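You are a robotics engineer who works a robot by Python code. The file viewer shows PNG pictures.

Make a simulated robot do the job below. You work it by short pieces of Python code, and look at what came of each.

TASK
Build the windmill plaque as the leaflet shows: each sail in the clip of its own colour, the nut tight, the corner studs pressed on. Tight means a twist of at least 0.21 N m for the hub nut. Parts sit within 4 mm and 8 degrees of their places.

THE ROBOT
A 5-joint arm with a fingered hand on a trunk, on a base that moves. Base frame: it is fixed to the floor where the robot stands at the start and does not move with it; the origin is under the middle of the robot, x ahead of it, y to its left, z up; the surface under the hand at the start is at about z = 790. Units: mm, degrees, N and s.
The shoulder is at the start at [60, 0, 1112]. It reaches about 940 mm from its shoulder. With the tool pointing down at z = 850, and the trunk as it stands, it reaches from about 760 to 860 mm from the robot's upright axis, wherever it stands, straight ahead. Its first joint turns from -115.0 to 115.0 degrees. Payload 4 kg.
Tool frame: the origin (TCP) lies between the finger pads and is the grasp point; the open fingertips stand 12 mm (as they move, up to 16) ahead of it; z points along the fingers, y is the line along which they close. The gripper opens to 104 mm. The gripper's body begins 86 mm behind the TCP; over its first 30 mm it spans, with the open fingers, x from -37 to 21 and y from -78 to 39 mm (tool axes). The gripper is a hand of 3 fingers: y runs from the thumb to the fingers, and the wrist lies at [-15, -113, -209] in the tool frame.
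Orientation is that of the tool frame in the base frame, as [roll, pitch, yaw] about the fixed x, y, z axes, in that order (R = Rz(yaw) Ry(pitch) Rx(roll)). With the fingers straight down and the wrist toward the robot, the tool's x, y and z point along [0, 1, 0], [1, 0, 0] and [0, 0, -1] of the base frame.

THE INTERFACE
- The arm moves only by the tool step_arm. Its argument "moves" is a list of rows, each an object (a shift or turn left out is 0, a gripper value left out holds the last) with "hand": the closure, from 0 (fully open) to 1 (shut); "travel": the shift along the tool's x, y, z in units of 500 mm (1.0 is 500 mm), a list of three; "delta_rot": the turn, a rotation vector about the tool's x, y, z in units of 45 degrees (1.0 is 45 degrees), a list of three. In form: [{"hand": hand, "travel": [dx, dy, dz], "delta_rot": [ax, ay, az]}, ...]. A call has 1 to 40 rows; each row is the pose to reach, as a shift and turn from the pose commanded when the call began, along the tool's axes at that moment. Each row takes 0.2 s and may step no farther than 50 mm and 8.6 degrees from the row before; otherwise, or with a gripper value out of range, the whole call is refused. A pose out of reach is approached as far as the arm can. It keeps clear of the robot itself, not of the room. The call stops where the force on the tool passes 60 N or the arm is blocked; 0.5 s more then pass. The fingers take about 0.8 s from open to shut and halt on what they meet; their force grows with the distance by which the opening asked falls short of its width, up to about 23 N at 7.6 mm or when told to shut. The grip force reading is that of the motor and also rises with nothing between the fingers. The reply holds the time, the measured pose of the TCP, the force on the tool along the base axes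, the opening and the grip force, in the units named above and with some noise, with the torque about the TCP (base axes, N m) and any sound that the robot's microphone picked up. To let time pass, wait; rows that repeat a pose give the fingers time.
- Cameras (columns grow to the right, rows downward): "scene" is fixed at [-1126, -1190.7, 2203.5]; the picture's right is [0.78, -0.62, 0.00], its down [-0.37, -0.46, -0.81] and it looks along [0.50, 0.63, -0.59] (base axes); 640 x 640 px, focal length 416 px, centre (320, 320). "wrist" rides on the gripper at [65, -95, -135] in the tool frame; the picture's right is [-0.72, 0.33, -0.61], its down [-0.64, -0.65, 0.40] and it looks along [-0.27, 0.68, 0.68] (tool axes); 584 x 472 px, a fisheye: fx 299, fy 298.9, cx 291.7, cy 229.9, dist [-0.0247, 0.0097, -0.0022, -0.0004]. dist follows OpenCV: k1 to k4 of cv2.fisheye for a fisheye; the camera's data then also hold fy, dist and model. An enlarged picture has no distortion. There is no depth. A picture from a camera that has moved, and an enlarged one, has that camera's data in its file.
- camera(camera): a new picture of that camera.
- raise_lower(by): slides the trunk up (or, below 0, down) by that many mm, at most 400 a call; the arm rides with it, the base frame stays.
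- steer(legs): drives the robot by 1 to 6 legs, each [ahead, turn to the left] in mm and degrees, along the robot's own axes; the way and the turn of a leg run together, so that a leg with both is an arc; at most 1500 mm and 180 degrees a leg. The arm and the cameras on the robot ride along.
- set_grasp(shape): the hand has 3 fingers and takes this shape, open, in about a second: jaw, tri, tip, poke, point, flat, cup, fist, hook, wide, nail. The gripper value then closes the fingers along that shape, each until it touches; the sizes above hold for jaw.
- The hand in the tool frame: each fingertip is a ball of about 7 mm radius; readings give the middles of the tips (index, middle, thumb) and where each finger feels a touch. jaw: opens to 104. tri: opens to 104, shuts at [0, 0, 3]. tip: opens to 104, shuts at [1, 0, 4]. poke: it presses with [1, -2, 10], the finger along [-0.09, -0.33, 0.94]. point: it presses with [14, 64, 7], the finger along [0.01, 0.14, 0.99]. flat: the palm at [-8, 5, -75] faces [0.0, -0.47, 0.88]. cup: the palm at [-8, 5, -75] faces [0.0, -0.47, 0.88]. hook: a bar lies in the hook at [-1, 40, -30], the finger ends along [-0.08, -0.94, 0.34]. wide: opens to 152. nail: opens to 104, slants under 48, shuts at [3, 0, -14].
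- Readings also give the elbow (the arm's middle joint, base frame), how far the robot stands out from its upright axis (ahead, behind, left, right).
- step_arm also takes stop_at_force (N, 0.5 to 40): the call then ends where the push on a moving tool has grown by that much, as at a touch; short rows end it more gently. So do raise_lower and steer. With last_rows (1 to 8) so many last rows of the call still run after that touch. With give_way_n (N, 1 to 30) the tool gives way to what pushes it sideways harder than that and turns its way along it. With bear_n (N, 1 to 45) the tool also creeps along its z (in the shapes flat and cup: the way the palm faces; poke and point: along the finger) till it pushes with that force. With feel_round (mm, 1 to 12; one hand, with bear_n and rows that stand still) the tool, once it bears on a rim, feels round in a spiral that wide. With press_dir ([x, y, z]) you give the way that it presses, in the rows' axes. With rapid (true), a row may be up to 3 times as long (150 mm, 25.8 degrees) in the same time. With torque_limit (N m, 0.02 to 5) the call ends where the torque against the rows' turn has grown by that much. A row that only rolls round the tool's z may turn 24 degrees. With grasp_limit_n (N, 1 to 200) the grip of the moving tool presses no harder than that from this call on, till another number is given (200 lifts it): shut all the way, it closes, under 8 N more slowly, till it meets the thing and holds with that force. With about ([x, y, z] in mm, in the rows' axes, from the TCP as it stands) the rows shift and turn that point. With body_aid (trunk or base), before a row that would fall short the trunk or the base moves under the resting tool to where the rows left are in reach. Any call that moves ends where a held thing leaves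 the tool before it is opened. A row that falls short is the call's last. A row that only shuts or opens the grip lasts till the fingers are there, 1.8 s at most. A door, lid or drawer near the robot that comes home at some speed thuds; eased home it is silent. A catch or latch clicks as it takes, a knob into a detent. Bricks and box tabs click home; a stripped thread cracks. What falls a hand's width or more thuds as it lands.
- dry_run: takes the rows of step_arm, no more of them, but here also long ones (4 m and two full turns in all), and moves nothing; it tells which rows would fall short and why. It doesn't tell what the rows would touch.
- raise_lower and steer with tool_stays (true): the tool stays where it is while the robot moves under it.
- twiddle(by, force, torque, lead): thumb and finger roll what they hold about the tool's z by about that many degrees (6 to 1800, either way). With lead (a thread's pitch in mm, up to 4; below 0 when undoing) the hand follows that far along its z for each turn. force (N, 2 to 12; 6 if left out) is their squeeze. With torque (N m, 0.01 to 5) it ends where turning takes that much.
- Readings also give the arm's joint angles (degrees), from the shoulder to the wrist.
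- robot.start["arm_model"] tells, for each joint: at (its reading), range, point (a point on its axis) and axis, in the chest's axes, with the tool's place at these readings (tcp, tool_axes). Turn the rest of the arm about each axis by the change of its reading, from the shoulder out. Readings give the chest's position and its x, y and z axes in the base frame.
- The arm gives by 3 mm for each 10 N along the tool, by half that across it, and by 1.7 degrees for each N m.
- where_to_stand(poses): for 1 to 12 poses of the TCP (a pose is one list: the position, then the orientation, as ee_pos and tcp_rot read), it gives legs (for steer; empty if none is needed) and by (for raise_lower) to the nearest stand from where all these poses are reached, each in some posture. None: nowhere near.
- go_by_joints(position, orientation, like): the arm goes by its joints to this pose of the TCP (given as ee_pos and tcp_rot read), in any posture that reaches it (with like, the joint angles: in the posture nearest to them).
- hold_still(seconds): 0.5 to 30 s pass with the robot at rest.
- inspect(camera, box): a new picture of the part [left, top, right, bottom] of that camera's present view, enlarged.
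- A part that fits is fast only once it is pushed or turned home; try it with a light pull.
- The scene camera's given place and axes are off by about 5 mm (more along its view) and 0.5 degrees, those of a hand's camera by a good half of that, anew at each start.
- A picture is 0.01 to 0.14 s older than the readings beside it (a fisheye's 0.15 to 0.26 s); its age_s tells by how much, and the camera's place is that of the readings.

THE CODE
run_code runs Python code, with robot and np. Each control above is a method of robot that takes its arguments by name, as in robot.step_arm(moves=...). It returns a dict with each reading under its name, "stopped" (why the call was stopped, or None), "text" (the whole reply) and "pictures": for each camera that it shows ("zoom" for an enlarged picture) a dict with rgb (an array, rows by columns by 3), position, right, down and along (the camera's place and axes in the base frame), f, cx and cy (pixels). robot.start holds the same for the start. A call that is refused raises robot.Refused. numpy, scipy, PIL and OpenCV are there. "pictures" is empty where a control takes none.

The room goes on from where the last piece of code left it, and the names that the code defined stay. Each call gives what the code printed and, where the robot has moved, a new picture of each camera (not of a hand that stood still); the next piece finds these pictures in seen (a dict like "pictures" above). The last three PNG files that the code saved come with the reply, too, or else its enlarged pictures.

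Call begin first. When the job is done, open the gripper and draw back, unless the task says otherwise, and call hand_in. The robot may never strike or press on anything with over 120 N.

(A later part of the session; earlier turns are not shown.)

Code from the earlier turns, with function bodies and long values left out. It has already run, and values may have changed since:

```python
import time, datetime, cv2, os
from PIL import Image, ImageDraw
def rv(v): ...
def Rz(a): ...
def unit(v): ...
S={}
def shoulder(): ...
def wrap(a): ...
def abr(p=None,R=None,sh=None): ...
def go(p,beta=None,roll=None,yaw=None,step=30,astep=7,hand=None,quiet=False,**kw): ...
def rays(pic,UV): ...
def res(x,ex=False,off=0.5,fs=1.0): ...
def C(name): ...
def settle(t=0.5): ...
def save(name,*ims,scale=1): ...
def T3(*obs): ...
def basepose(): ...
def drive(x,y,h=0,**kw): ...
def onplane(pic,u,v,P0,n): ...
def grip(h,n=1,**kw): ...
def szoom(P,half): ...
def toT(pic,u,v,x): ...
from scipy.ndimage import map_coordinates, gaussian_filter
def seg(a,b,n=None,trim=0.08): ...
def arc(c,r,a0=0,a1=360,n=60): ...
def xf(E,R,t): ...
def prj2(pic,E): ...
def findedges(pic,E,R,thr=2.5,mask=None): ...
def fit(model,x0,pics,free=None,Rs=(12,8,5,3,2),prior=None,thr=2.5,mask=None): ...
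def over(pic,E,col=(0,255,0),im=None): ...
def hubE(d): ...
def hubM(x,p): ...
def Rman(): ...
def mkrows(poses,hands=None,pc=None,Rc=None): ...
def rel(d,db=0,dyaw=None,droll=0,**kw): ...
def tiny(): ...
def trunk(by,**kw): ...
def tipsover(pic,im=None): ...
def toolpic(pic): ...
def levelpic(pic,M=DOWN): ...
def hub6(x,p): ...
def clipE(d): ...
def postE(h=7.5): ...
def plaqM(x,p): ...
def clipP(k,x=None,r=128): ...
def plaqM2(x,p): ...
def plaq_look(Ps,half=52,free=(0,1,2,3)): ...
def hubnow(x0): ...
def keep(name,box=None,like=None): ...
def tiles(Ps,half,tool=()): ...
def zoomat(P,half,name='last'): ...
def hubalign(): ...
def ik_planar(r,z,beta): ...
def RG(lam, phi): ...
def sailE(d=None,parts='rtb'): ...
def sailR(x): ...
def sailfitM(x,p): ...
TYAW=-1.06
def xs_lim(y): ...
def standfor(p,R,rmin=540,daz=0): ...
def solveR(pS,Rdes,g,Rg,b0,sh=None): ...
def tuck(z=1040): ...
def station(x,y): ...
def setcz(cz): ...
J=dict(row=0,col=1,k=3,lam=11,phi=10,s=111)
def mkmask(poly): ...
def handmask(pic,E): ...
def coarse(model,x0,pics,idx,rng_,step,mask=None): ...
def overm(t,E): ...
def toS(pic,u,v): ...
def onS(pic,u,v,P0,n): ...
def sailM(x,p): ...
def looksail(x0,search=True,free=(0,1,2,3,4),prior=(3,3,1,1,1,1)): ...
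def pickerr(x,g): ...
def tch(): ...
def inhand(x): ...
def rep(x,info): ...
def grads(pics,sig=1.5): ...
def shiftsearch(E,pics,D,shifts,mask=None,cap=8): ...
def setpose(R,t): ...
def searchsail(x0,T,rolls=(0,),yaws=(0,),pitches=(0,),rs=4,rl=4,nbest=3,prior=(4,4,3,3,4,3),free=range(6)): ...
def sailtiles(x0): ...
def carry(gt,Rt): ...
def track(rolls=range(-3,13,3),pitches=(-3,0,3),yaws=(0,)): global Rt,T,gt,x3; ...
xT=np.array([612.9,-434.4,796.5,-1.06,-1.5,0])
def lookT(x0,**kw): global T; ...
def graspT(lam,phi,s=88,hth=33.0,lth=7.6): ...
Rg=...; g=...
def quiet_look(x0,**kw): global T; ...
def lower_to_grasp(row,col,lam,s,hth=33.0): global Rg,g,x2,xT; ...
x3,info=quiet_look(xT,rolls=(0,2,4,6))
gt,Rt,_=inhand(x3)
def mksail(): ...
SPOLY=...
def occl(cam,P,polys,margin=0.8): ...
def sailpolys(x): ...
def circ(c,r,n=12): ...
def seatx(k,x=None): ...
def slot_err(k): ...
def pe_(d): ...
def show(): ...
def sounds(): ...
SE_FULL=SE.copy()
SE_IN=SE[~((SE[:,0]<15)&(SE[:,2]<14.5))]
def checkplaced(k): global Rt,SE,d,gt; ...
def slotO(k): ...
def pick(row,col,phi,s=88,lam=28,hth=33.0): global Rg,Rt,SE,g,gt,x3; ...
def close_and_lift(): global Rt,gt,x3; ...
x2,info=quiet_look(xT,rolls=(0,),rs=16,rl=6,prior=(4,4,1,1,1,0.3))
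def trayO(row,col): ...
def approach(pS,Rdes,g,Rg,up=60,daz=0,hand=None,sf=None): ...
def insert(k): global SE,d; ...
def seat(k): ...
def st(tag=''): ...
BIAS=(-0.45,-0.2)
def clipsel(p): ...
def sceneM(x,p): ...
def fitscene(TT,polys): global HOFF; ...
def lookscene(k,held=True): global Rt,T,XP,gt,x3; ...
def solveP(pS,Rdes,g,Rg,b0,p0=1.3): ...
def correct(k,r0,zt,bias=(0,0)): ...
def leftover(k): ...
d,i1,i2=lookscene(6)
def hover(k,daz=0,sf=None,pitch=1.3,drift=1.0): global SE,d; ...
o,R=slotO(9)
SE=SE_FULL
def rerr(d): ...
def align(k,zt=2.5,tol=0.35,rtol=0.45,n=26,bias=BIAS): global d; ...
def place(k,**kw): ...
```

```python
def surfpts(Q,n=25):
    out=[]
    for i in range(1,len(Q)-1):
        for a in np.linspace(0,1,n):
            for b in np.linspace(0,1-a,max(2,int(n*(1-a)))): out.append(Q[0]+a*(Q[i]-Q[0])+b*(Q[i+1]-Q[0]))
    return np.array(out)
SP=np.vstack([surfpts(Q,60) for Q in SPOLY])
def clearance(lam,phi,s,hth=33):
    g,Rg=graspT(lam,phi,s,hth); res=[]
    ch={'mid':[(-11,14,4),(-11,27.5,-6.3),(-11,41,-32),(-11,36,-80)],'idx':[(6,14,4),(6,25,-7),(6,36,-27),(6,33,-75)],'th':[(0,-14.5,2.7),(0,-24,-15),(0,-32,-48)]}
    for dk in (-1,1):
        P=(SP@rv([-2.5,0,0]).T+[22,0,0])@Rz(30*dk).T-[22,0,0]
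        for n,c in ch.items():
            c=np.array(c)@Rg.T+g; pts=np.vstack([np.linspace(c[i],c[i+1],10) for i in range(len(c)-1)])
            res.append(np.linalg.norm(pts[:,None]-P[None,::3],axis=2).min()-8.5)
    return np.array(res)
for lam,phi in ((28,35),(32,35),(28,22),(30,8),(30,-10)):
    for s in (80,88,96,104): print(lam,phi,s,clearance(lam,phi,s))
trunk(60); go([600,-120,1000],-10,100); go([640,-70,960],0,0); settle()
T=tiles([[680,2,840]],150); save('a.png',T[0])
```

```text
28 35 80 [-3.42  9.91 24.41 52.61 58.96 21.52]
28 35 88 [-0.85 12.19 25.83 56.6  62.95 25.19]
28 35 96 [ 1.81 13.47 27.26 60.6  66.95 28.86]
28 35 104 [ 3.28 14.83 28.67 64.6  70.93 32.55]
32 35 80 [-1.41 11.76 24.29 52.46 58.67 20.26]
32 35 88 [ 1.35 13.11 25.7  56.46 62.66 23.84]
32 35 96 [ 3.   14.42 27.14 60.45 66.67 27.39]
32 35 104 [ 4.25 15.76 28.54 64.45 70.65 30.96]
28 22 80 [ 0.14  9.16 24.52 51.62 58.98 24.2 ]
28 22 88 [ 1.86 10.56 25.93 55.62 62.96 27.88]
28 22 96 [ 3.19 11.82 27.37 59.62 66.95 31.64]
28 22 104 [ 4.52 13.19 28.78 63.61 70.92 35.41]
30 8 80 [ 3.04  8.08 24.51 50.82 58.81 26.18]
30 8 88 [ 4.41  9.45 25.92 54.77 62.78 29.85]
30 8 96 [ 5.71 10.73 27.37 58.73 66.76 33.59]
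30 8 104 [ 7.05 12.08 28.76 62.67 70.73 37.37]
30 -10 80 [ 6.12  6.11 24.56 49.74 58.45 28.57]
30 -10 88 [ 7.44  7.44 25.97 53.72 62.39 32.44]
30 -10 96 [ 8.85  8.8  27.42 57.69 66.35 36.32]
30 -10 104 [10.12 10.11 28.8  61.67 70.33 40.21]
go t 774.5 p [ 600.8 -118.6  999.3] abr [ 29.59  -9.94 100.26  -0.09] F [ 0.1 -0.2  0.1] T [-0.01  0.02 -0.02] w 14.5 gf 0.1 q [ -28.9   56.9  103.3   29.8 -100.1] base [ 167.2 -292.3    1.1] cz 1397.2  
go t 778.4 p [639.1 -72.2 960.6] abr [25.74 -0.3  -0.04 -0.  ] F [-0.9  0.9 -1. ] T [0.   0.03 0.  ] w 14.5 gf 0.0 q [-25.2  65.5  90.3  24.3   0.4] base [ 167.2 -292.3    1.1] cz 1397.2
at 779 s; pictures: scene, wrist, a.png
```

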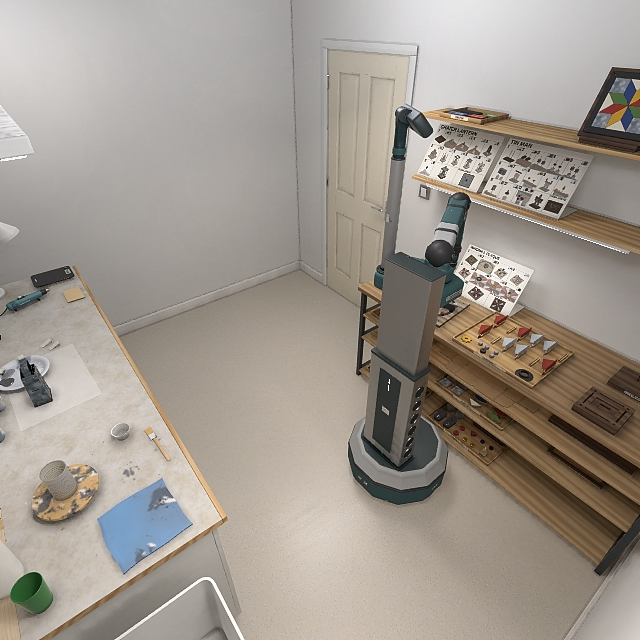

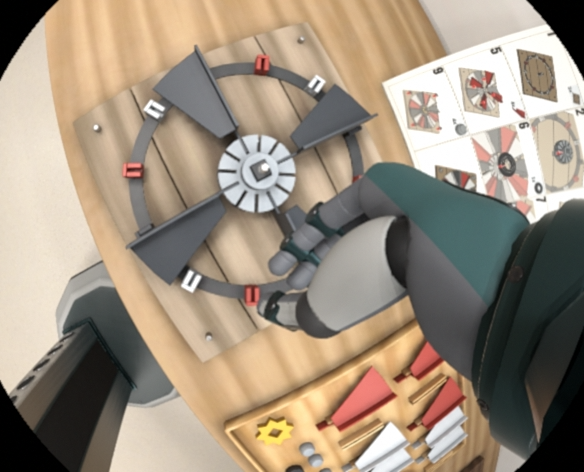

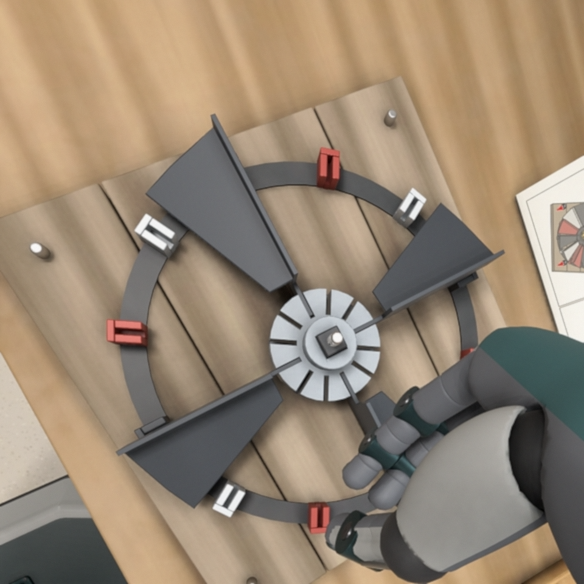

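```python
def tuck(z=1040):
    need=z-S['p'][2]
    if need>60:
        up=min(need,1330-S['cp'][2])
        if up>10: trunk(up)
        if S['p'][2]<990: rel([0,0,1000-S['p'][2]])
    sh=shoulder(); az,b,r,_=abr(); h=basepose()[2]
    a=np.radians(np.clip(wrap(az-h),-25,25)+h); rad=470 if b>0 else 420
    go([sh[0]+rad*np.cos(a),sh[1]+rad*np.sin(a),max(z,S['p'][2])],b,r,quiet=True)
def lower_to_grasp(row,col,lam,s,hth=33.0):
    global g,Rg,x2,xT
    xT=np.r_[trayO(row,col),TYAW,-2.4,0]
    kw=dict(rolls=(0,),rs=5,rl=5,prior=(4,4,0.5,0.3,0.3,0.1))
    x2,info=quiet_look(xT,**kw)
    if info['inl']<0.18: print(x2,info); raise RuntimeError('bad fit')
    phi=J['phi']
    for _ in range(2):
        g,Rg=graspT(lam,phi,s,hth); o,R,e=pickerr(x2,g); p,b,r,pe=solveR(o+[0,0,28],R,g,Rg,35); phi+=pe
    g,Rg=graspT(lam,phi,s,hth); p,b,r,pe=solveR(o+[0,0,28],R,g,Rg,35); J['phi']=phi
    go(p,b,r,quiet=True,stop_at_force=4); settle()
    for i in range(6):
        x2,info=quiet_look(xT,**kw); o,R,e=pickerr(x2,g)
        if info['inl']<0.18: print(x2,info); raise RuntimeError('bad fit')
        if abs(e[1])<0.9 and abs(e[0])<2.5: break
        rel(R@[e[0],e[1],0]); settle()
    trunk(e[2],stop_at_force=2.5); settle()
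    x2,info=quiet_look(xT,**kw); o,R,e=pickerr(x2,g); print('phi',phi,'e',e,info,'touch',S['r'].get('touch'))
    return e
pick(1,3,36,s=98,lam=29); hover(1); show()
```

```text
{'az': -44.4, 'beta': 45.0, 'r': 666.4, 'base': [173.1, -31.3], 'cz': 1150, 'q': [83.9, 36.4, 14.7]}
station [173.12 -31.31] [169.9  -29.1   -0.48] 
target [ 851.22 -583.29  875.66] [ 44.9  -56.2   -0.09]
phi 35.829367454999414 e [-0.49  0.42 -0.81] {'n': 540, 'inl': 0.25, 'med': 0.25, 'sc': 1336} touch None
  tips [[5.8, 4.3, 3.5], [-11.2, 4.8, 3.8], [-0.3, -8.8, 3.0]] touch [[5.7, -1.3, 5.4], [-10.9, -0.3, 5.3], [-0.2, -3.9, 1.8]] w 0.0 gf 10.6 F ['mean force: [1.26, -2.95, 0.28]']
sail [ 761.83 -580.33  801.71   -0.08   -4.99   -9.45] {'n': 540, 'inl': 0.28, 'med': 0.4, 'sc': 1232} | tcp in sail [97.91 -4.49 33.95] lam,phi,yaw [23.69 26.33 -3.19]
   tips in sail [[104.9, -2.7, 34.5], [89.4, -6.5, 25.4], [99.5, 4.6, 32.9]]
Traceback (most recent call last):
  File "code75", line 30, in <module>
    pick(1,3,36,s=98,lam=29); hover(1); show()
    ~~~~^^^^^^^^^^^^^^^^^^^^
  File "code63", line 25, in pick
    close_and_lift()
    ~~~~~~~~~~~~~~^^
  File "code63", line 33, in close_and_lift
    if x3[2]<810: raise RuntimeError('sail did not come up')
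                  ^^^^^^^^^^^^^^^^^^^^^^^^^^^^^^^^^^^^^^^^^^
RuntimeError: sail did not come up
at 821 s; pictures: scene, wrist, 1506_zoom.png, 1510_zoom.png, 1511_zoom.png
```

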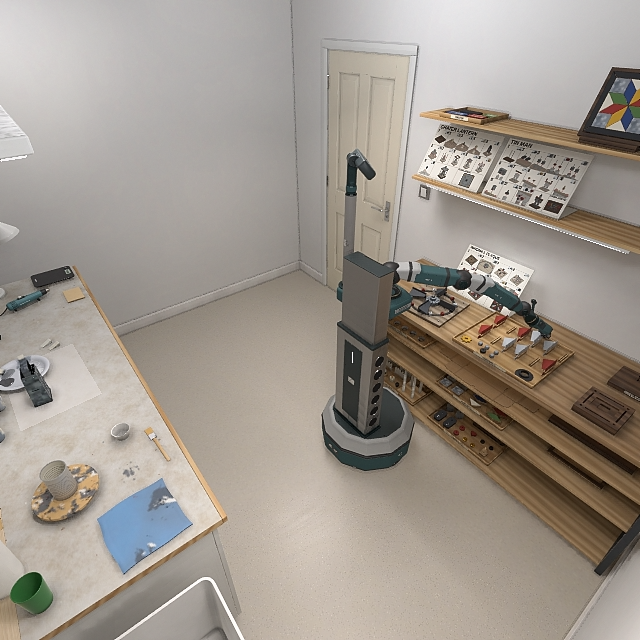

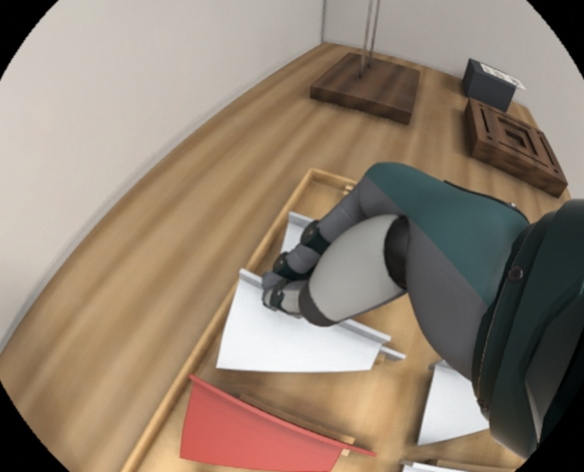

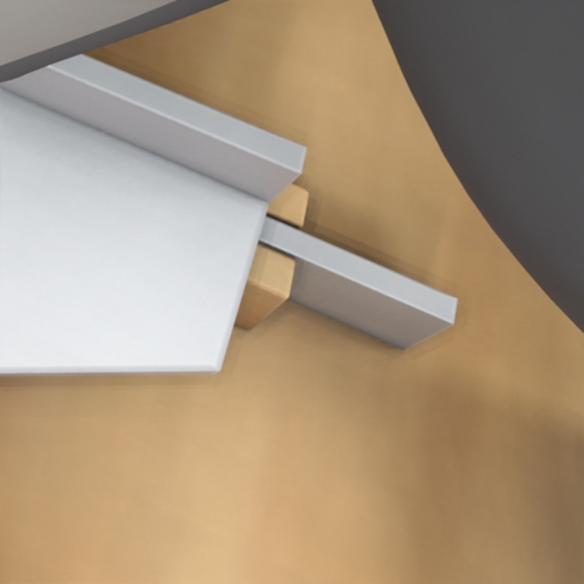

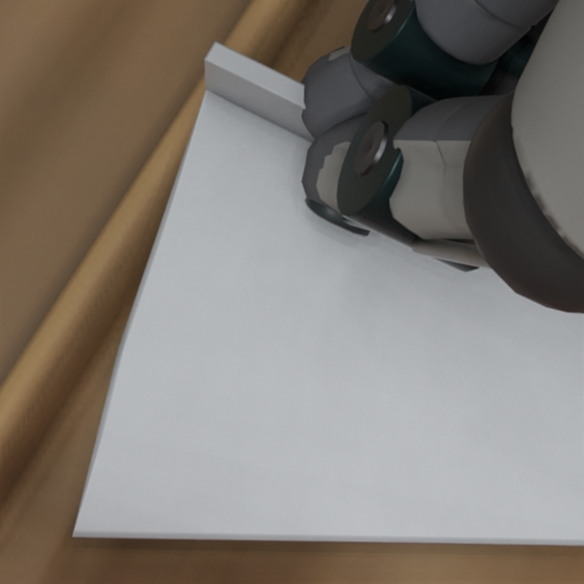

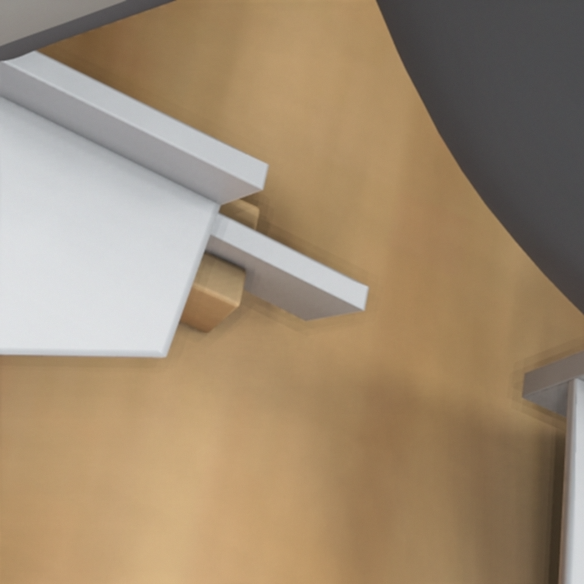

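```python
trunk(-19,stop_at_force=7); settle(); tch()
grip(0.87,3); settle(); tch(); trunk(3); settle()
kw=dict(rolls=(0,),rs=7,rl=5,prior=(4,4,1,1,1,1))
x2,info=quiet_look(xT,**kw); rep(x2,info); print(pickerr(x2,g)[2])
save('a.png',*[tipsover(t,overm(t,sailM(x2,t))) for t in T],scale=0.75)
```

```text
tips [[6.1, 0.5, 2.8], [-10.9, 4.5, 2.6], [1.1, -7.4, 2.0]] touch [[6.3, -0.9, 3.8], [-14.1, -0.6, 8.7], [-0.5, -5.4, 2.3]] w 0.0 gf 10.1 F ['mean force: [2.62, -2.62, 3.6]']
  tips [[6.1, 14.2, 4.3], [-11.3, 14.4, 4.3], [-0.4, -15.6, 3.9]] touch None w 14.7 gf 0.1 F ['mean force: [0.15, 0.18, -0.14]']
sail [ 755.79 -579.91  795.69   -0.69   -2.92   -1.05] {'n': 540, 'inl': 0.26, 'med': 0.23, 'sc': 1345} | tcp in sail [97.44 -3.23 38.85] lam,phi,yaw [25.44 34.85 -2.25]
   tips in sail [[106.0, -16.6, 36.5], [91.7, -16.3, 26.6], [98.1, 12.8, 38.0]]
[-0.13  1.56 -6.47]
at 827 s; pictures: scene, wrist, a.png
```

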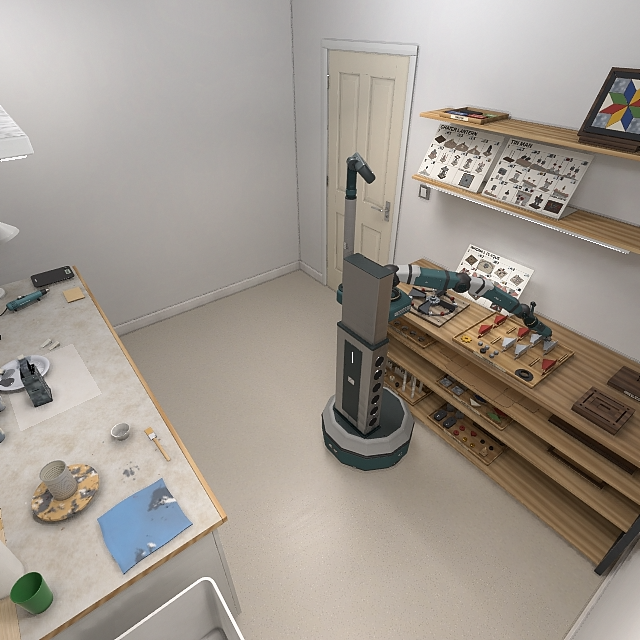

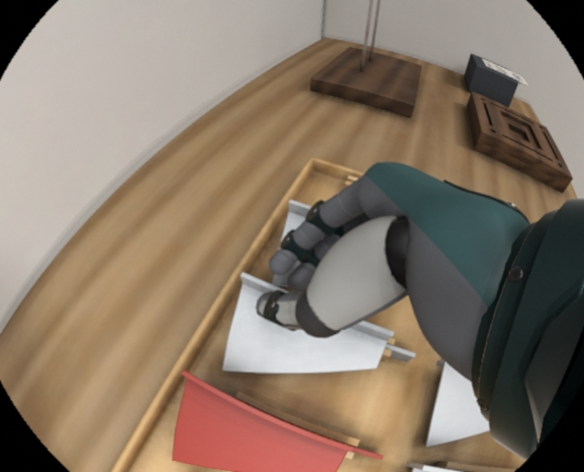

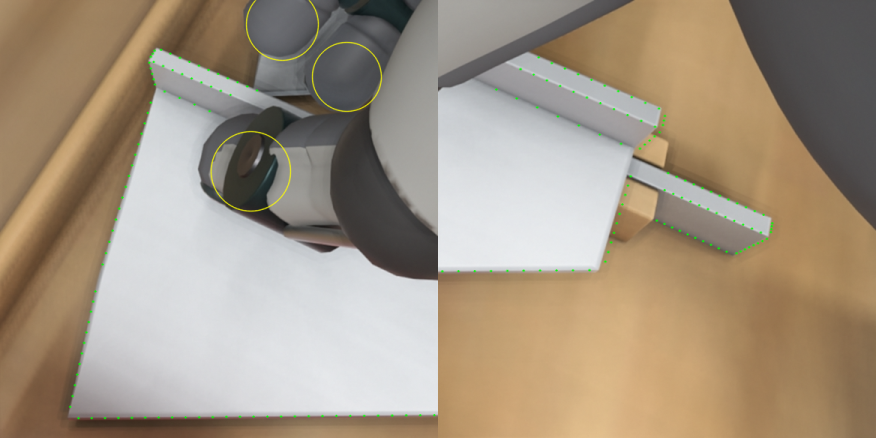

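```python
def searchsail(x0,T,rolls=(0,),yaws=(0,),pitches=(0,),rs=4,rl=4,nbest=3,prior=(4,4,3,3,4,3),free=range(6)):
    D=grads(T); R0_=sailR(x0); piv=np.array([88,0,28.]); c=x0[:3]+R0_@piv; C_=[]; E0=SE[::2]
    sh=np.array([[a,b,0] for a in np.arange(-rs,rs+.01,0.8) for b in np.arange(-rl,rl+.01,0.5)])@R0_.T
    los=unit(T[0]['position']-(x0[:3]+R0_@[60,10,25]))
    sh2=np.array([R0_@[a,b,0]+los*z for a in (-0.6,-0.3,0,0.3,0.6) for b in (-0.4,-0.2,0,0.2,0.4) for z in (-3,-2,-1,0,1,2,3)])
    for ro in rolls:
      for ya in yaws:
        for pi_ in pitches:
            R=R0_@Rz(ya)@rv([0,pi_,0])@rv([ro,0,0]); t=c-R@piv
            sc=shiftsearch(xf(E0,R,t),T,D,sh,handmask); t=t+sh[sc.argmax()]
            sc=shiftsearch(xf(E0,R,t),T,D,sh2,handmask); i=sc.argmax(); C_.append((sc[i],setpose(R,t+sh2[i])))
    C_.sort(key=lambda a:-a[0]); out=[]
    TB=[dict(t,_g=gaussian_filter(np.sqrt(t['rgb'].astype(float)/255)*255,(1.8,1.8,0))) for t in T]
    for sc,x1 in C_[:nbest]:
        x,info=fit(sailM,x1,TB,free=list(free),Rs=(8,6,4),mask=handmask,prior=prior,thr=1.2)
        x,info=fit(sailM,x,T,free=list(free),Rs=(3,2),mask=handmask,prior=prior)
        s2_=shiftsearch(sailM(x,0),T,D,np.zeros((1,3)),handmask)[0]; info['sc']=int(s2_); out.append((s2_,x,info))
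    out.sort(key=lambda a:-a[0]); return out[0][1],out[0][2]
x2,info=searchsail(xT,T,**kw); rep(x2,info)
def meanF():
    l=[l for l in S['r']['text'].split('\n') if l.startswith('mean force')]
    return np.array(eval(l[0].split(':')[1])) if l else S['F']
def close_and_lift(force=7.5):
    global gt,Rt,x3
    grip(1.0,1,grasp_limit_n=force); grip(1.0,3); settle(1.0); tch()
    t=S['r'].get('touch')
    if not t or any(a is None for a in t): raise RuntimeError('not three contacts')
    for i in range(3):
        f=meanF()[1]
        if abs(f)<0.7: break
        rel([0,np.clip(f/2.0,-1.5,1.5)+0.3*np.sign(f),0]); settle(1.0); tch()
    x3,info=quiet_look(xT,rolls=(-2,0,2,4),nbest=2); gt,Rt,_=inhand(x3)
    trunk(20); settle(); track(rolls=(-2,0,2,5),pitches=(-3,0),yaws=(-1,0,1))
    if x3[2]<810: raise RuntimeError('sail did not come up')
    trunk(70)
trunk(22); settle()
e=lower_to_grasp(1,3,29,98,32.3)
if S['r'].get('touch') or abs(e[2])>1.5 or abs(e[1])>1.5: raise RuntimeError('check before closing')
close_and_lift()
save('a.png',*[tipsover(t,overm(t,sailM(x3,t))) for t in T],scale=0.75)
```

```text
sail [ 755.78 -579.9   795.71   -0.69   -2.93   -1.04] {'n': 540, 'inl': 0.27, 'med': 0.23, 'sc': 1341} | tcp in sail [97.44 -3.23 38.83] lam,phi,yaw [25.43 34.86 -2.25]
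   tips in sail [[106.0, -16.6, 36.5], [91.7, -16.3, 26.5], [98.1, 12.8, 38.0]]
phi 35.93546677132255 e [ 0.05 -0.17 -0.26] {'n': 540, 'inl': 0.26, 'med': 0.27, 'sc': 1315} touch None
  tips [[5.3, 7.0, 2.8], [-11.3, 7.1, 3.8], [-0.4, -8.2, 1.2]] touch [[6.4, 0.8, 4.4], [-10.9, 1.8, 4.9], [-1.7, -3.4, 2.8]] w 1.8 gf 8.1 F ['mean force: [0.47, -1.75, 0.02]']
  tips [[5.3, 7.0, 2.8], [-11.2, 5.1, 4.0], [0.1, -8.4, 3.5]] touch [[6.3, 1.0, 3.7], [-11.0, 0.9, 4.8], [-1.1, -4.8, 4.1]] w 0.2 gf 7.5 F ['mean force: [0.12, -0.82, 1.07]']
  tips [[5.8, 6.4, 4.2], [-11.2, 5.1, 4.0], [0.2, -8.4, 1.9]] touch [[6.1, 0.7, 4.6], [-11.5, 0.6, 4.9], [-1.7, -6.3, 4.6]] w 0.8 gf 7.9 F ['mean force: [0.36, -0.37, 2.35]']
sail [ 755.6  -580.2   811.87   -0.06   -1.2    -3.13] {'n': 540, 'inl': 0.29, 'med': 0.35, 'sc': 1340} | tcp in sail [97.48 -1.77 33.2 ] lam,phi,yaw [27.66 32.85 -1.72]
   tips in sail [[104.5, -7.1, 33.0], [91.8, -8.5, 22.3], [97.1, 6.4, 33.0]]
at 841 s; pictures: scene, wrist, a.png
```

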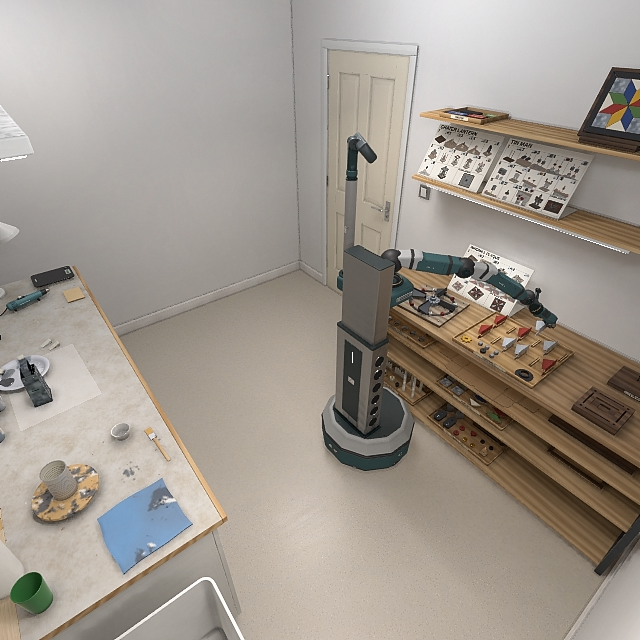

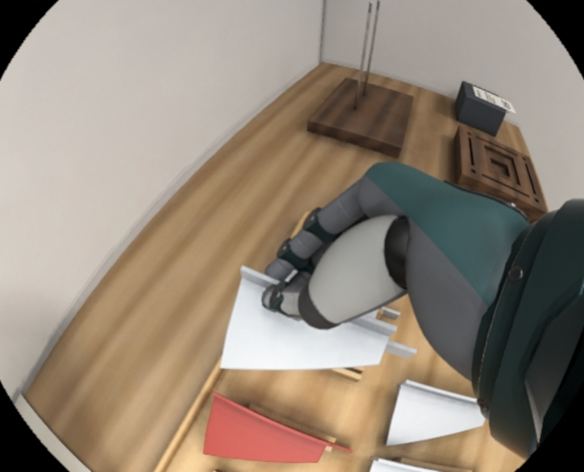

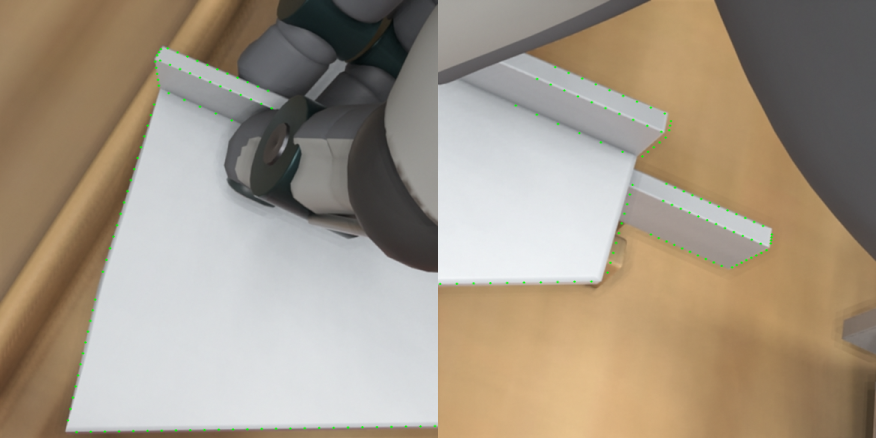

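```python
import glob
fs=sorted(glob.glob('*_zoom.png'),key=lambda f:int(f.split('_')[0]))
print(os.getcwd(),fs[-10:]); print(Image.open(fs[-1]).info)
```

```text
/workdir/runs/start0 []
Traceback (most recent call last):
  File "code78", line 4, in <module>
    print(os.getcwd(),fs[-10:]); print(Image.open(fs[-1]).info)
                                                  ~~^^^^
IndexError: list index out of range
at 841 s; pictures: none, as the robot has not moved
```

```python
hover(1); place(1)
```

```text
{'az': -14.7, 'beta': 41.9, 'r': 540, 'base': [44.9, 208.9], 'cz': 1150, 'q': [57.6, 87.5, -7.0]}
station [ 44.91 208.93] [ 44.8  205.6    0.07] 
target [784.12  70.58 896.3 ] [ 39.63 -50.49  -3.38]
sail [702.82  17.49 865.41  32.83   1.03   2.84] {'n': 540, 'inl': 0.21, 'med': 0.65, 'sc': 1358} | tcp in sail [96.02 -0.39 34.78] lam,phi,yaw [29.07 32.38  0.42]
   tips in sail [[103.7, -6.0, 35.0], [88.7, -6.8, 24.3], [95.5, 7.8, 34.4]]
r0 25.23 ltab -0.01 ltab2 -0.44 ztab 29.83 rfoot 139.66 lfoot -3.46 zfoot 31.75 yaw -1.46 roll 1.02 pitch 2.80 0.22 {'n': 250, 'inl': 0.15, 'med': 0.19, 'clips': [2]} [681.15   3.4  828.07   4.3    0.82  -0.11  -0.     0.  ]
roll, pitch left [-0.24  3.48]
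aligned after 12 r0 22.26 ltab -0.60 ltab2 -0.56 ztab 2.49 rfoot 136.53 lfoot -0.44 zfoot 2.15 yaw 0.26 roll -0.36 pitch 3.94
   r0 22.19 ltab -0.31 ltab2 -0.32 ztab -2.03 rfoot 136.46 lfoot -0.54 zfoot -3.23 yaw 0.10 roll -0.63 pitch 4.38 F [-0.2 -0.2  0. ] 0.22
   r0 21.82 ltab -0.10 ltab2 -0.09 ztab -6.20 rfoot 136.00 lfoot -0.22 zfoot -8.01 yaw 0.11 roll -0.74 pitch 4.68 F [-0.1 -0.1  0.2] 0.22
  (force stop) trunk [780.9  70.9 855.2] [-0.1 -0.4  0.2]
   r0 21.78 ltab -0.29 ltab2 -0.09 ztab -9.14 rfoot 135.98 lfoot 0.82 zfoot -9.03 yaw 0.66 roll 0.20 pitch 3.72 F [0.1 0.2 1. ] 0.21
  (force stop) trunk [780.4  70.8 854.9] [ 0.1 -0.2  1.8]
   r0 21.83 ltab -0.37 ltab2 -0.15 ztab -11.13 rfoot 136.55 lfoot 1.26 zfoot -9.21 yaw 0.69 roll 0.34 pitch 2.81 F [-0.4 -1.   2.2] 0.22
  (force stop) trunk [780.2  70.  855.2] [-0.5 -0.7  1.5]
   r0 21.89 ltab -0.36 ltab2 -0.13 ztab -13.46 rfoot 136.21 lfoot 1.05 zfoot -9.20 yaw 0.72 roll 0.26 pitch 1.63 F [-1.5  0.1  2.3] 0.2
  (force stop) trunk [780.3  71.1 854.5] [ 0.1 -1.1  0.9]
   r0 22.23 ltab -0.92 ltab2 -0.59 ztab -15.88 rfoot 136.67 lfoot 1.16 zfoot -6.77 yaw 1.08 roll -1.08 pitch -0.81 F [-0.7 -0.5 -0.3] 0.23
Traceback (most recent call last):
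  File "code79", line 1, in <module>
    hover(1); place(1)
              ~~~~~^^^
  File "code73", line 26, in place
    insert(k)
    ~~~~~~^^^
  File "code66", line 25, in insert
    if (i==0 and d['ztab']>-0.8) or (s_ and d['zfoot']>-7) or abs(d['pitch'])>5: show(); raise RuntimeError('caught')
                                                                                         ^^^^^^^^^^^^^^^^^^^^^^^^^^^^
RuntimeError: caught
at 889 s; pictures: scene, wrist, a.png
```

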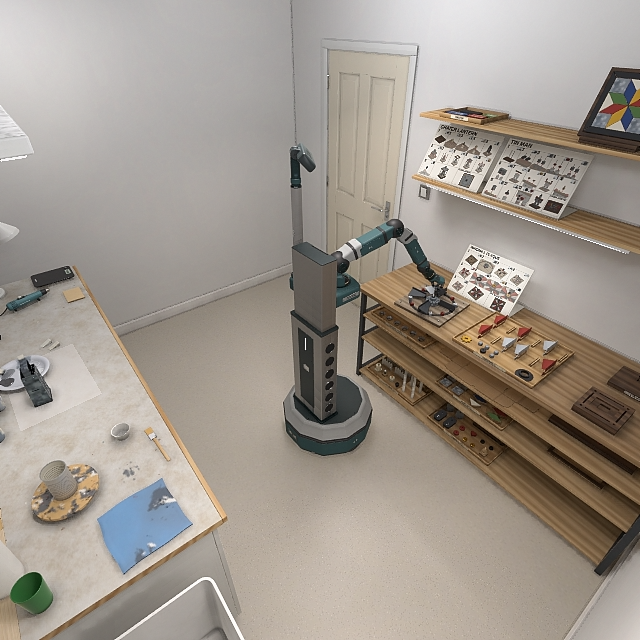

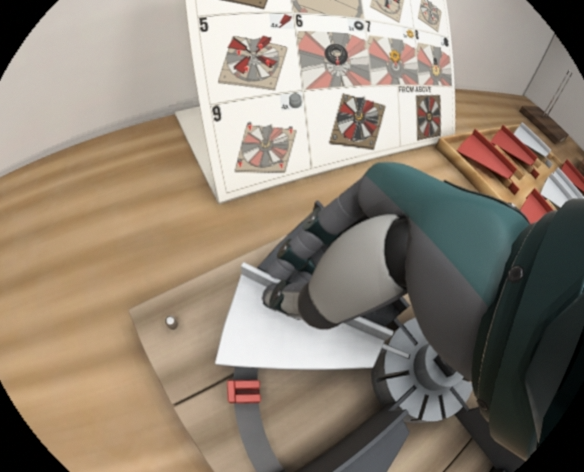

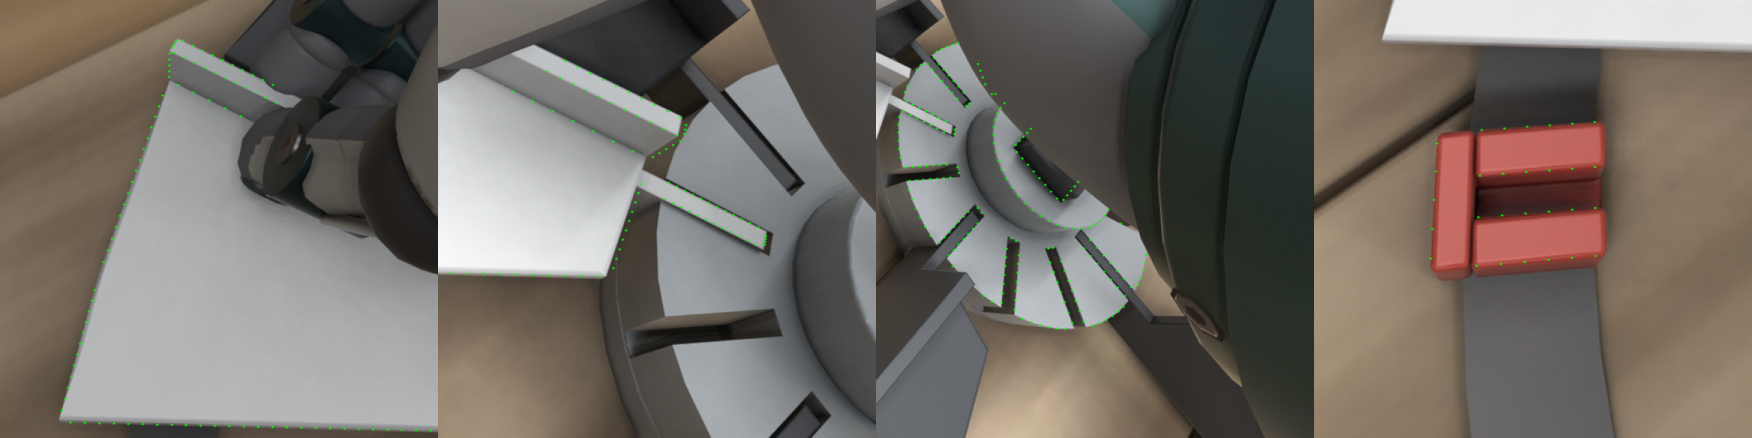

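```python
seat(1)
def mksail2(P):
    t=1.42; ht=P[0]; hb=P[1]; s0=P[2]; L=P[3]; hj=P[4]
    A=np.array([s0+P[5],18.5,21.3+P[6]]); B=np.array([113.3+P[7],57.3,9.5+P[8]]); K=np.array([119+P[9],36,16]); O=np.array([L+P[10],1.6,26.4])
    E=[seg([s0,t,ht],[L,t,ht],50,0.01),seg([s0,-t,ht],[L,-t,ht],50,0.01),seg([L,-t,ht],[L,t,ht],3,0.25),seg([s0,-t,ht],[s0,t,ht],3,0.25),
       seg([0,t,hb],[18,t,hb],12),seg([0,-t,hb],[18,-t,hb],12),seg([0,-t,hb],[0,t,hb],4,0.25),
       seg([0,1.5,P[11]],[14,1.5,P[11]],10),seg([0,1.5,0],[0,1.5,15],8),seg([L,1.5,27],[L,1.5,38],5),seg([s0,1.5,27],[s0,1.5,38],5),seg([25,1.5,hj],[L,1.5,hj],30,0.02),
       seg([s0+P[5],4,25.7],A,10),seg(A,B,40,0.02),seg(B,K,12),seg(K,O,16)]
    return np.vstack(E)
P0=np.array([38.1,15.05,24.5,125,26.5,-0.1,0,0,0,0,0.1,-0.2])
INS=~((mksail2(P0)[:,0]<15)&(mksail2(P0)[:,2]<14.5))
def selfcal(x,T,inside=False,fixroll=None):
    def M(y,p):
        E=mksail2(y[6:]); return xf(E[INS] if inside else E,sailR(y),y[:3])
    y=np.r_[x,P0]; y[5]=0
    if fixroll is not None: y[4]=fixroll
    free=[0,1,2,3]+([] if fixroll is not None else [4])+[8,10,11,12,13,14,15,16]+([] if inside else [17])
    TB=[dict(t,_g=gaussian_filter(np.sqrt(t['rgb'].astype(float)/255)*255,(1.8,1.8,0))) for t in T]
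    pr=[3,3,3,1,0.5,1]+[0.5]*12
    y,info=fit(M,y,TB,free=free,Rs=(12,8,6,4),mask=handmask,prior=pr,thr=1.2)
    y,info=fit(M,y,T,free=free,Rs=(3,2),mask=handmask,prior=pr)
    print('selfcal',y[:6],y[6:]-P0,info)
    return y,M
y,M=selfcal(seatx(1,XP)+[0,0,0,0,-2.5,0],T[:2],inside=True)
x3=y[:6]; print(pe_(slot_err(1)))
save('b.png',*[overm(t,M(y,t)) for t in T[:2]])
```

```text
(force stop) trunk [780.1  71.4 854.5] [ 0.8 -0.3  0.7]
  tips [[5.8, 13.2, 4.4], [-10.8, 14.2, 4.6], [-0.2, -14.9, 2.5]] touch None w 11.8 gf 0.1 F ['mean force: [0.16, -0.22, 0.0]']
placed 1 r0 21.69 ltab -0.19 ltab2 -0.06 ztab -14.32 rfoot 136.65 lfoot 0.86 zfoot -7.43 yaw 0.54 roll -2.60 pitch 0.30 0.29 300
selfcal [700.31  15.98 821.13  34.9   -2.97   0.  ] [ 0.    0.    1.11  0.    0.21 -0.27 -1.55 -0.01  0.18  0.09 -0.16  0.  ] {'n': 504, 'inl': 0.36, 'med': 0.14}
r0 21.70 ltab -0.26 ltab2 -0.11 ztab -14.30 rfoot 136.66 lfoot 0.91 zfoot -6.80 yaw 0.60 roll -2.97 pitch 0.00
at 894 s; pictures: scene, wrist, a.png, b.png
```

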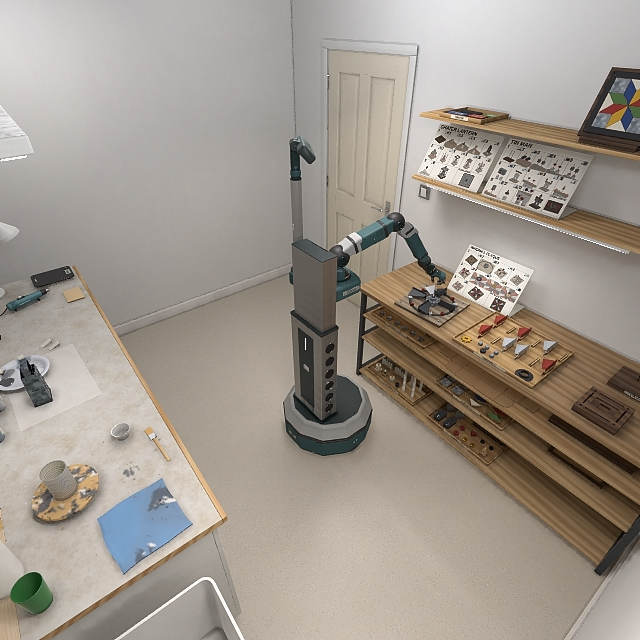

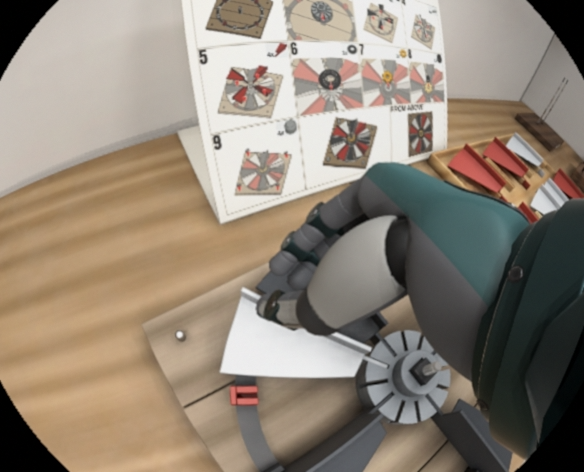

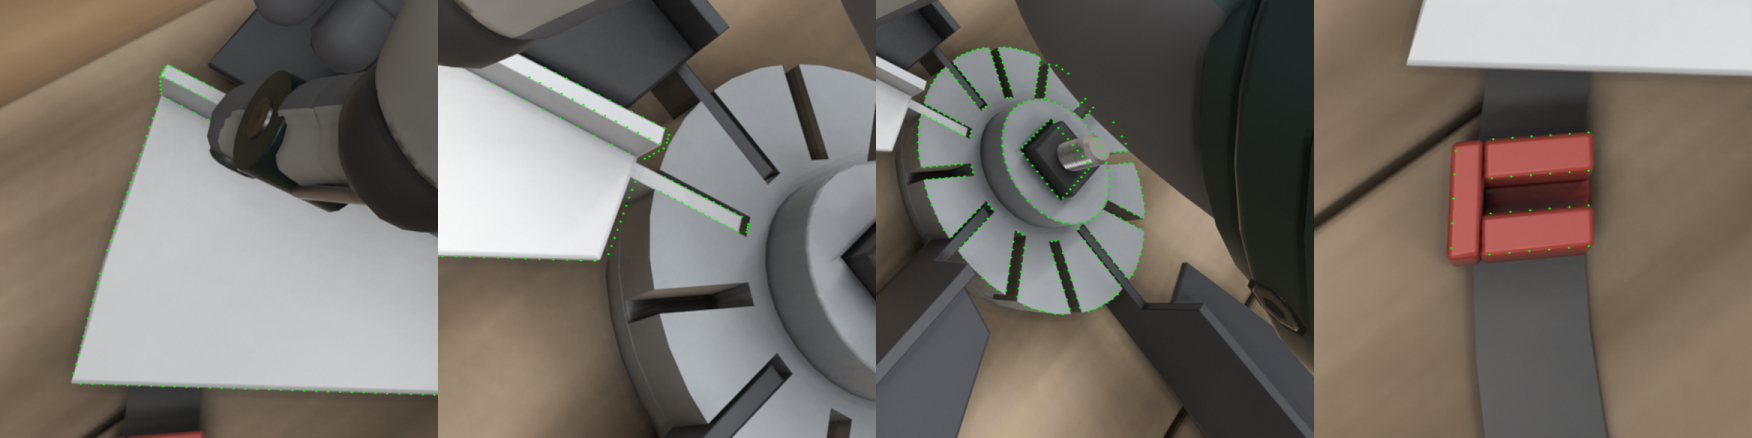

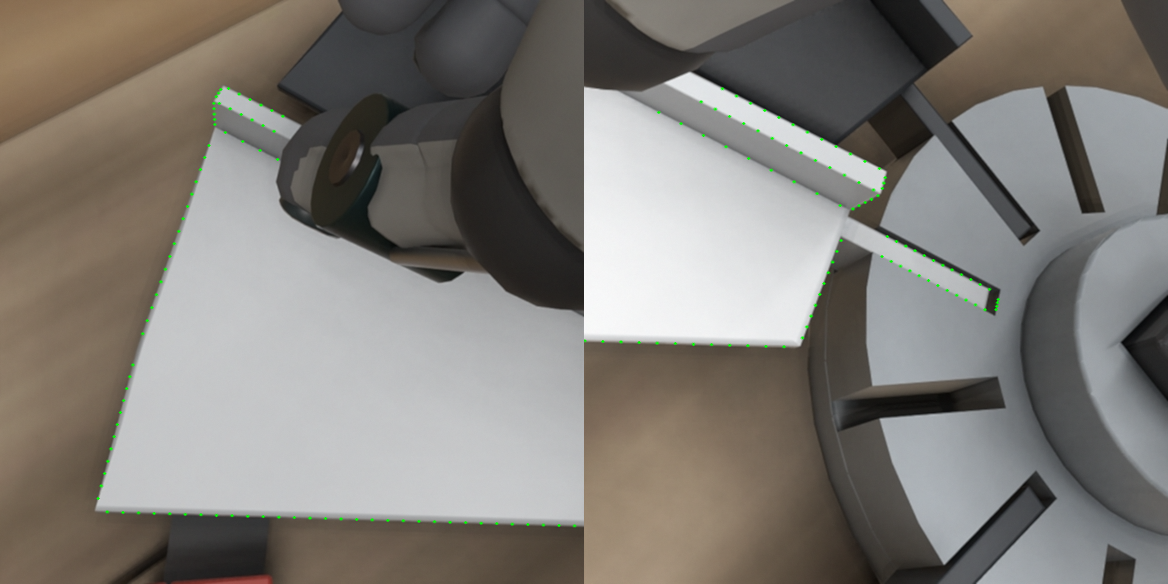

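```python
def mksail2(P):
    t=1.42; ht=P[0]; hb=P[1]; s0=P[2]; L=P[3]; hj=P[4]
    A=np.array([s0+P[5],18.5,21.3+P[6]]); B=np.array([113.3+P[7],57.3,9.5+P[8]]); K=np.array([119+P[9],36,16]); O=np.array([L+P[10],1.6,26.4])
    E=[seg([s0,t,ht],[L,t,ht],50,0.01),seg([s0,-t,ht],[L,-t,ht],50,0.01),seg([L,-t,ht],[L,t,ht],8,0.25),seg([s0,-t,ht],[s0,t,ht],8,0.25),
       seg([0,t,hb],[18,t,hb],12),seg([0,-t,hb],[18,-t,hb],12),seg([0,-t,hb],[0,t,hb],6,0.25),
       seg([0,1.5,P[11]],[14,1.5,P[11]],12),seg([0,1.5,0],[0,1.5,15],12),seg([L,1.5,27],[L,1.5,38],14),seg([s0,1.5,27],[s0,1.5,38],14),
       seg([25,1.5,hj],[L,1.5,hj],24,0.02),seg([s0+P[5],4,25.7],A,14),seg(A,B,30,0.02),seg(B,K,12),seg(K,O,16)]
    return np.vstack(E)
NR=198
INS=~((mksail2(P0)[:,0]<15)&(mksail2(P0)[:,2]<14.5))
def selfcal(x,T,showit=False):
    global SE,SE_FULL,SE_IN,PCAL
    old=SE; SE=mksail2(P0)[:NR]
    x=x.copy(); x[4:6]=[-2.5,0]
    x,i0=searchsail(x,T,rs=2.4,rl=2,free=[0,1,2,3],prior=(4,4,4,1,1,1)); SE=old
    def M(y,p): return xf(mksail2(y[6:]),sailR(y),y[:3])
    y=np.r_[x,P0]
    TB=[dict(t,_g=gaussian_filter(np.sqrt(t['rgb'].astype(float)/255)*255,(1.8,1.8,0))) for t in T]
    pr=[1]*6+[0.7]*12
    y,info=fit(M,y,TB,free=[10,11,12,13,14,15,16],Rs=(10,8,6,4),mask=handmask,prior=pr,thr=1.2)
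    y,info=fit(M,y,T,free=[0,1,2,3,8,10,11,12,13,14,15,16,17],Rs=(3,2),mask=handmask,prior=pr)
    print('selfcal',y[:6],y[6:]-P0,i0,info)
    if info['inl']>0.25 and np.abs(y[6:]-P0).max()<2.5:
        PCAL=y[6:].copy(); SE_FULL=mksail2(PCAL); SE_IN=SE_FULL[INS]; SE=SE_FULL
    if showit: save('b.png',*[overm(t,M(y,t)) for t in T])
    return y[:6]
def pick(row,col,phi,s=98,lam=29,hth=32.5,showit=False):
    global g,Rg,SE,gt,Rt,x3,x2
    SE=SE_FULL; J['phi']=phi; g,Rg=graspT(lam,phi,s,hth)
    approach(trayO(row,col),Rz(TYAW),g,Rg,up=45,hand=0.87)
    e=lower_to_grasp(row,col,lam,s,hth)
    x2=selfcal(x2,T,showit); e=pickerr(x2,g)[2]; print('e',e)
    if S['r'].get('touch') or abs(e[2])>2 or abs(e[1])>1.8: raise RuntimeError('check before closing')
    close_and_lift()
pick(1,4,36,showit=True)
```

```text
{'az': -44.4, 'beta': 45.0, 'r': 667.4, 'base': [171.1, -103.0], 'cz': 1150, 'q': [84.4, 35.6, 15.1]}
station [ 171.11 -103.04] [ 173.8  -103.5     0.18] 
target [ 849.84 -655.68  875.28] [ 44.95 -56.27  -0.02]
phi 35.88802439082575 e [-1.03  1.77 -0.86] {'n': 540, 'inl': 0.26, 'med': 0.44, 'sc': 1332} touch None
selfcal [ 752.88 -650.95  796.58   -1.19   -2.5     0.  ] [ 0.    0.   -0.08  0.    0.11 -0.27 -2.6   2.12 -9.13  0.06 -0.15  0.72] {'n': 396, 'inl': 0.33, 'med': 0.48, 'sc': 1040} {'n': 588, 'inl': 0.37, 'med': 0.2}
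e [-0.33  0.96 -0.22]
  tips [[6.5, 5.2, 4.2], [-10.9, 5.7, 3.5], [0.9, -7.8, 3.1]] touch [[7.6, 0.8, 5.8], [-11.3, 0.1, 5.2], [-1.3, -4.9, 5.2]] w 0.0 gf 7.6 F ['mean force: [0.39, 1.05, 0.61]']
  tips [[6.9, 6.2, 4.0], [-10.9, 5.7, 3.5], [-0.5, -8.5, 3.9]] touch [[6.7, 1.2, 5.1], [-11.9, 1.2, 4.3], [-0.9, -4.1, 3.4]] w 0.0 gf 7.1 F ['mean force: [-1.23, -1.59, 0.37]']
  tips [[6.9, 6.2, 4.0], [-10.9, 5.7, 3.5], [1.5, -7.8, 2.8]] touch [[7.0, 1.0, 5.1], [-11.7, 1.7, 4.9], [-0.2, -3.8, 3.6]] w 0.0 gf 7.5 F ['mean force: [-0.81, -0.96, 0.02]']
  tips [[6.9, 6.2, 4.0], [-10.9, 5.7, 3.5], [1.5, -7.8, 2.8]] touch [[7.0, 0.7, 4.7], [-10.4, 1.3, 5.2], [-0.1, -4.4, 4.7]] w 0.0 gf 7.1 F ['mean force: [-0.18, -0.55, -0.1]']
sail [ 754.63 -651.13  813.9    -0.04   -2.28   -2.67] {'n': 540, 'inl': 0.25, 'med': 0.36, 'sc': 1274} | tcp in sail [98.42 -2.34 31.72] lam,phi,yaw [26.34 33.2  -2.09]
   tips in sail [[106.9, -7.2, 31.0], [91.6, -7.0, 22.0], [100.7, 5.8, 31.5]]
at 937 s; pictures: scene, wrist, b.png
```

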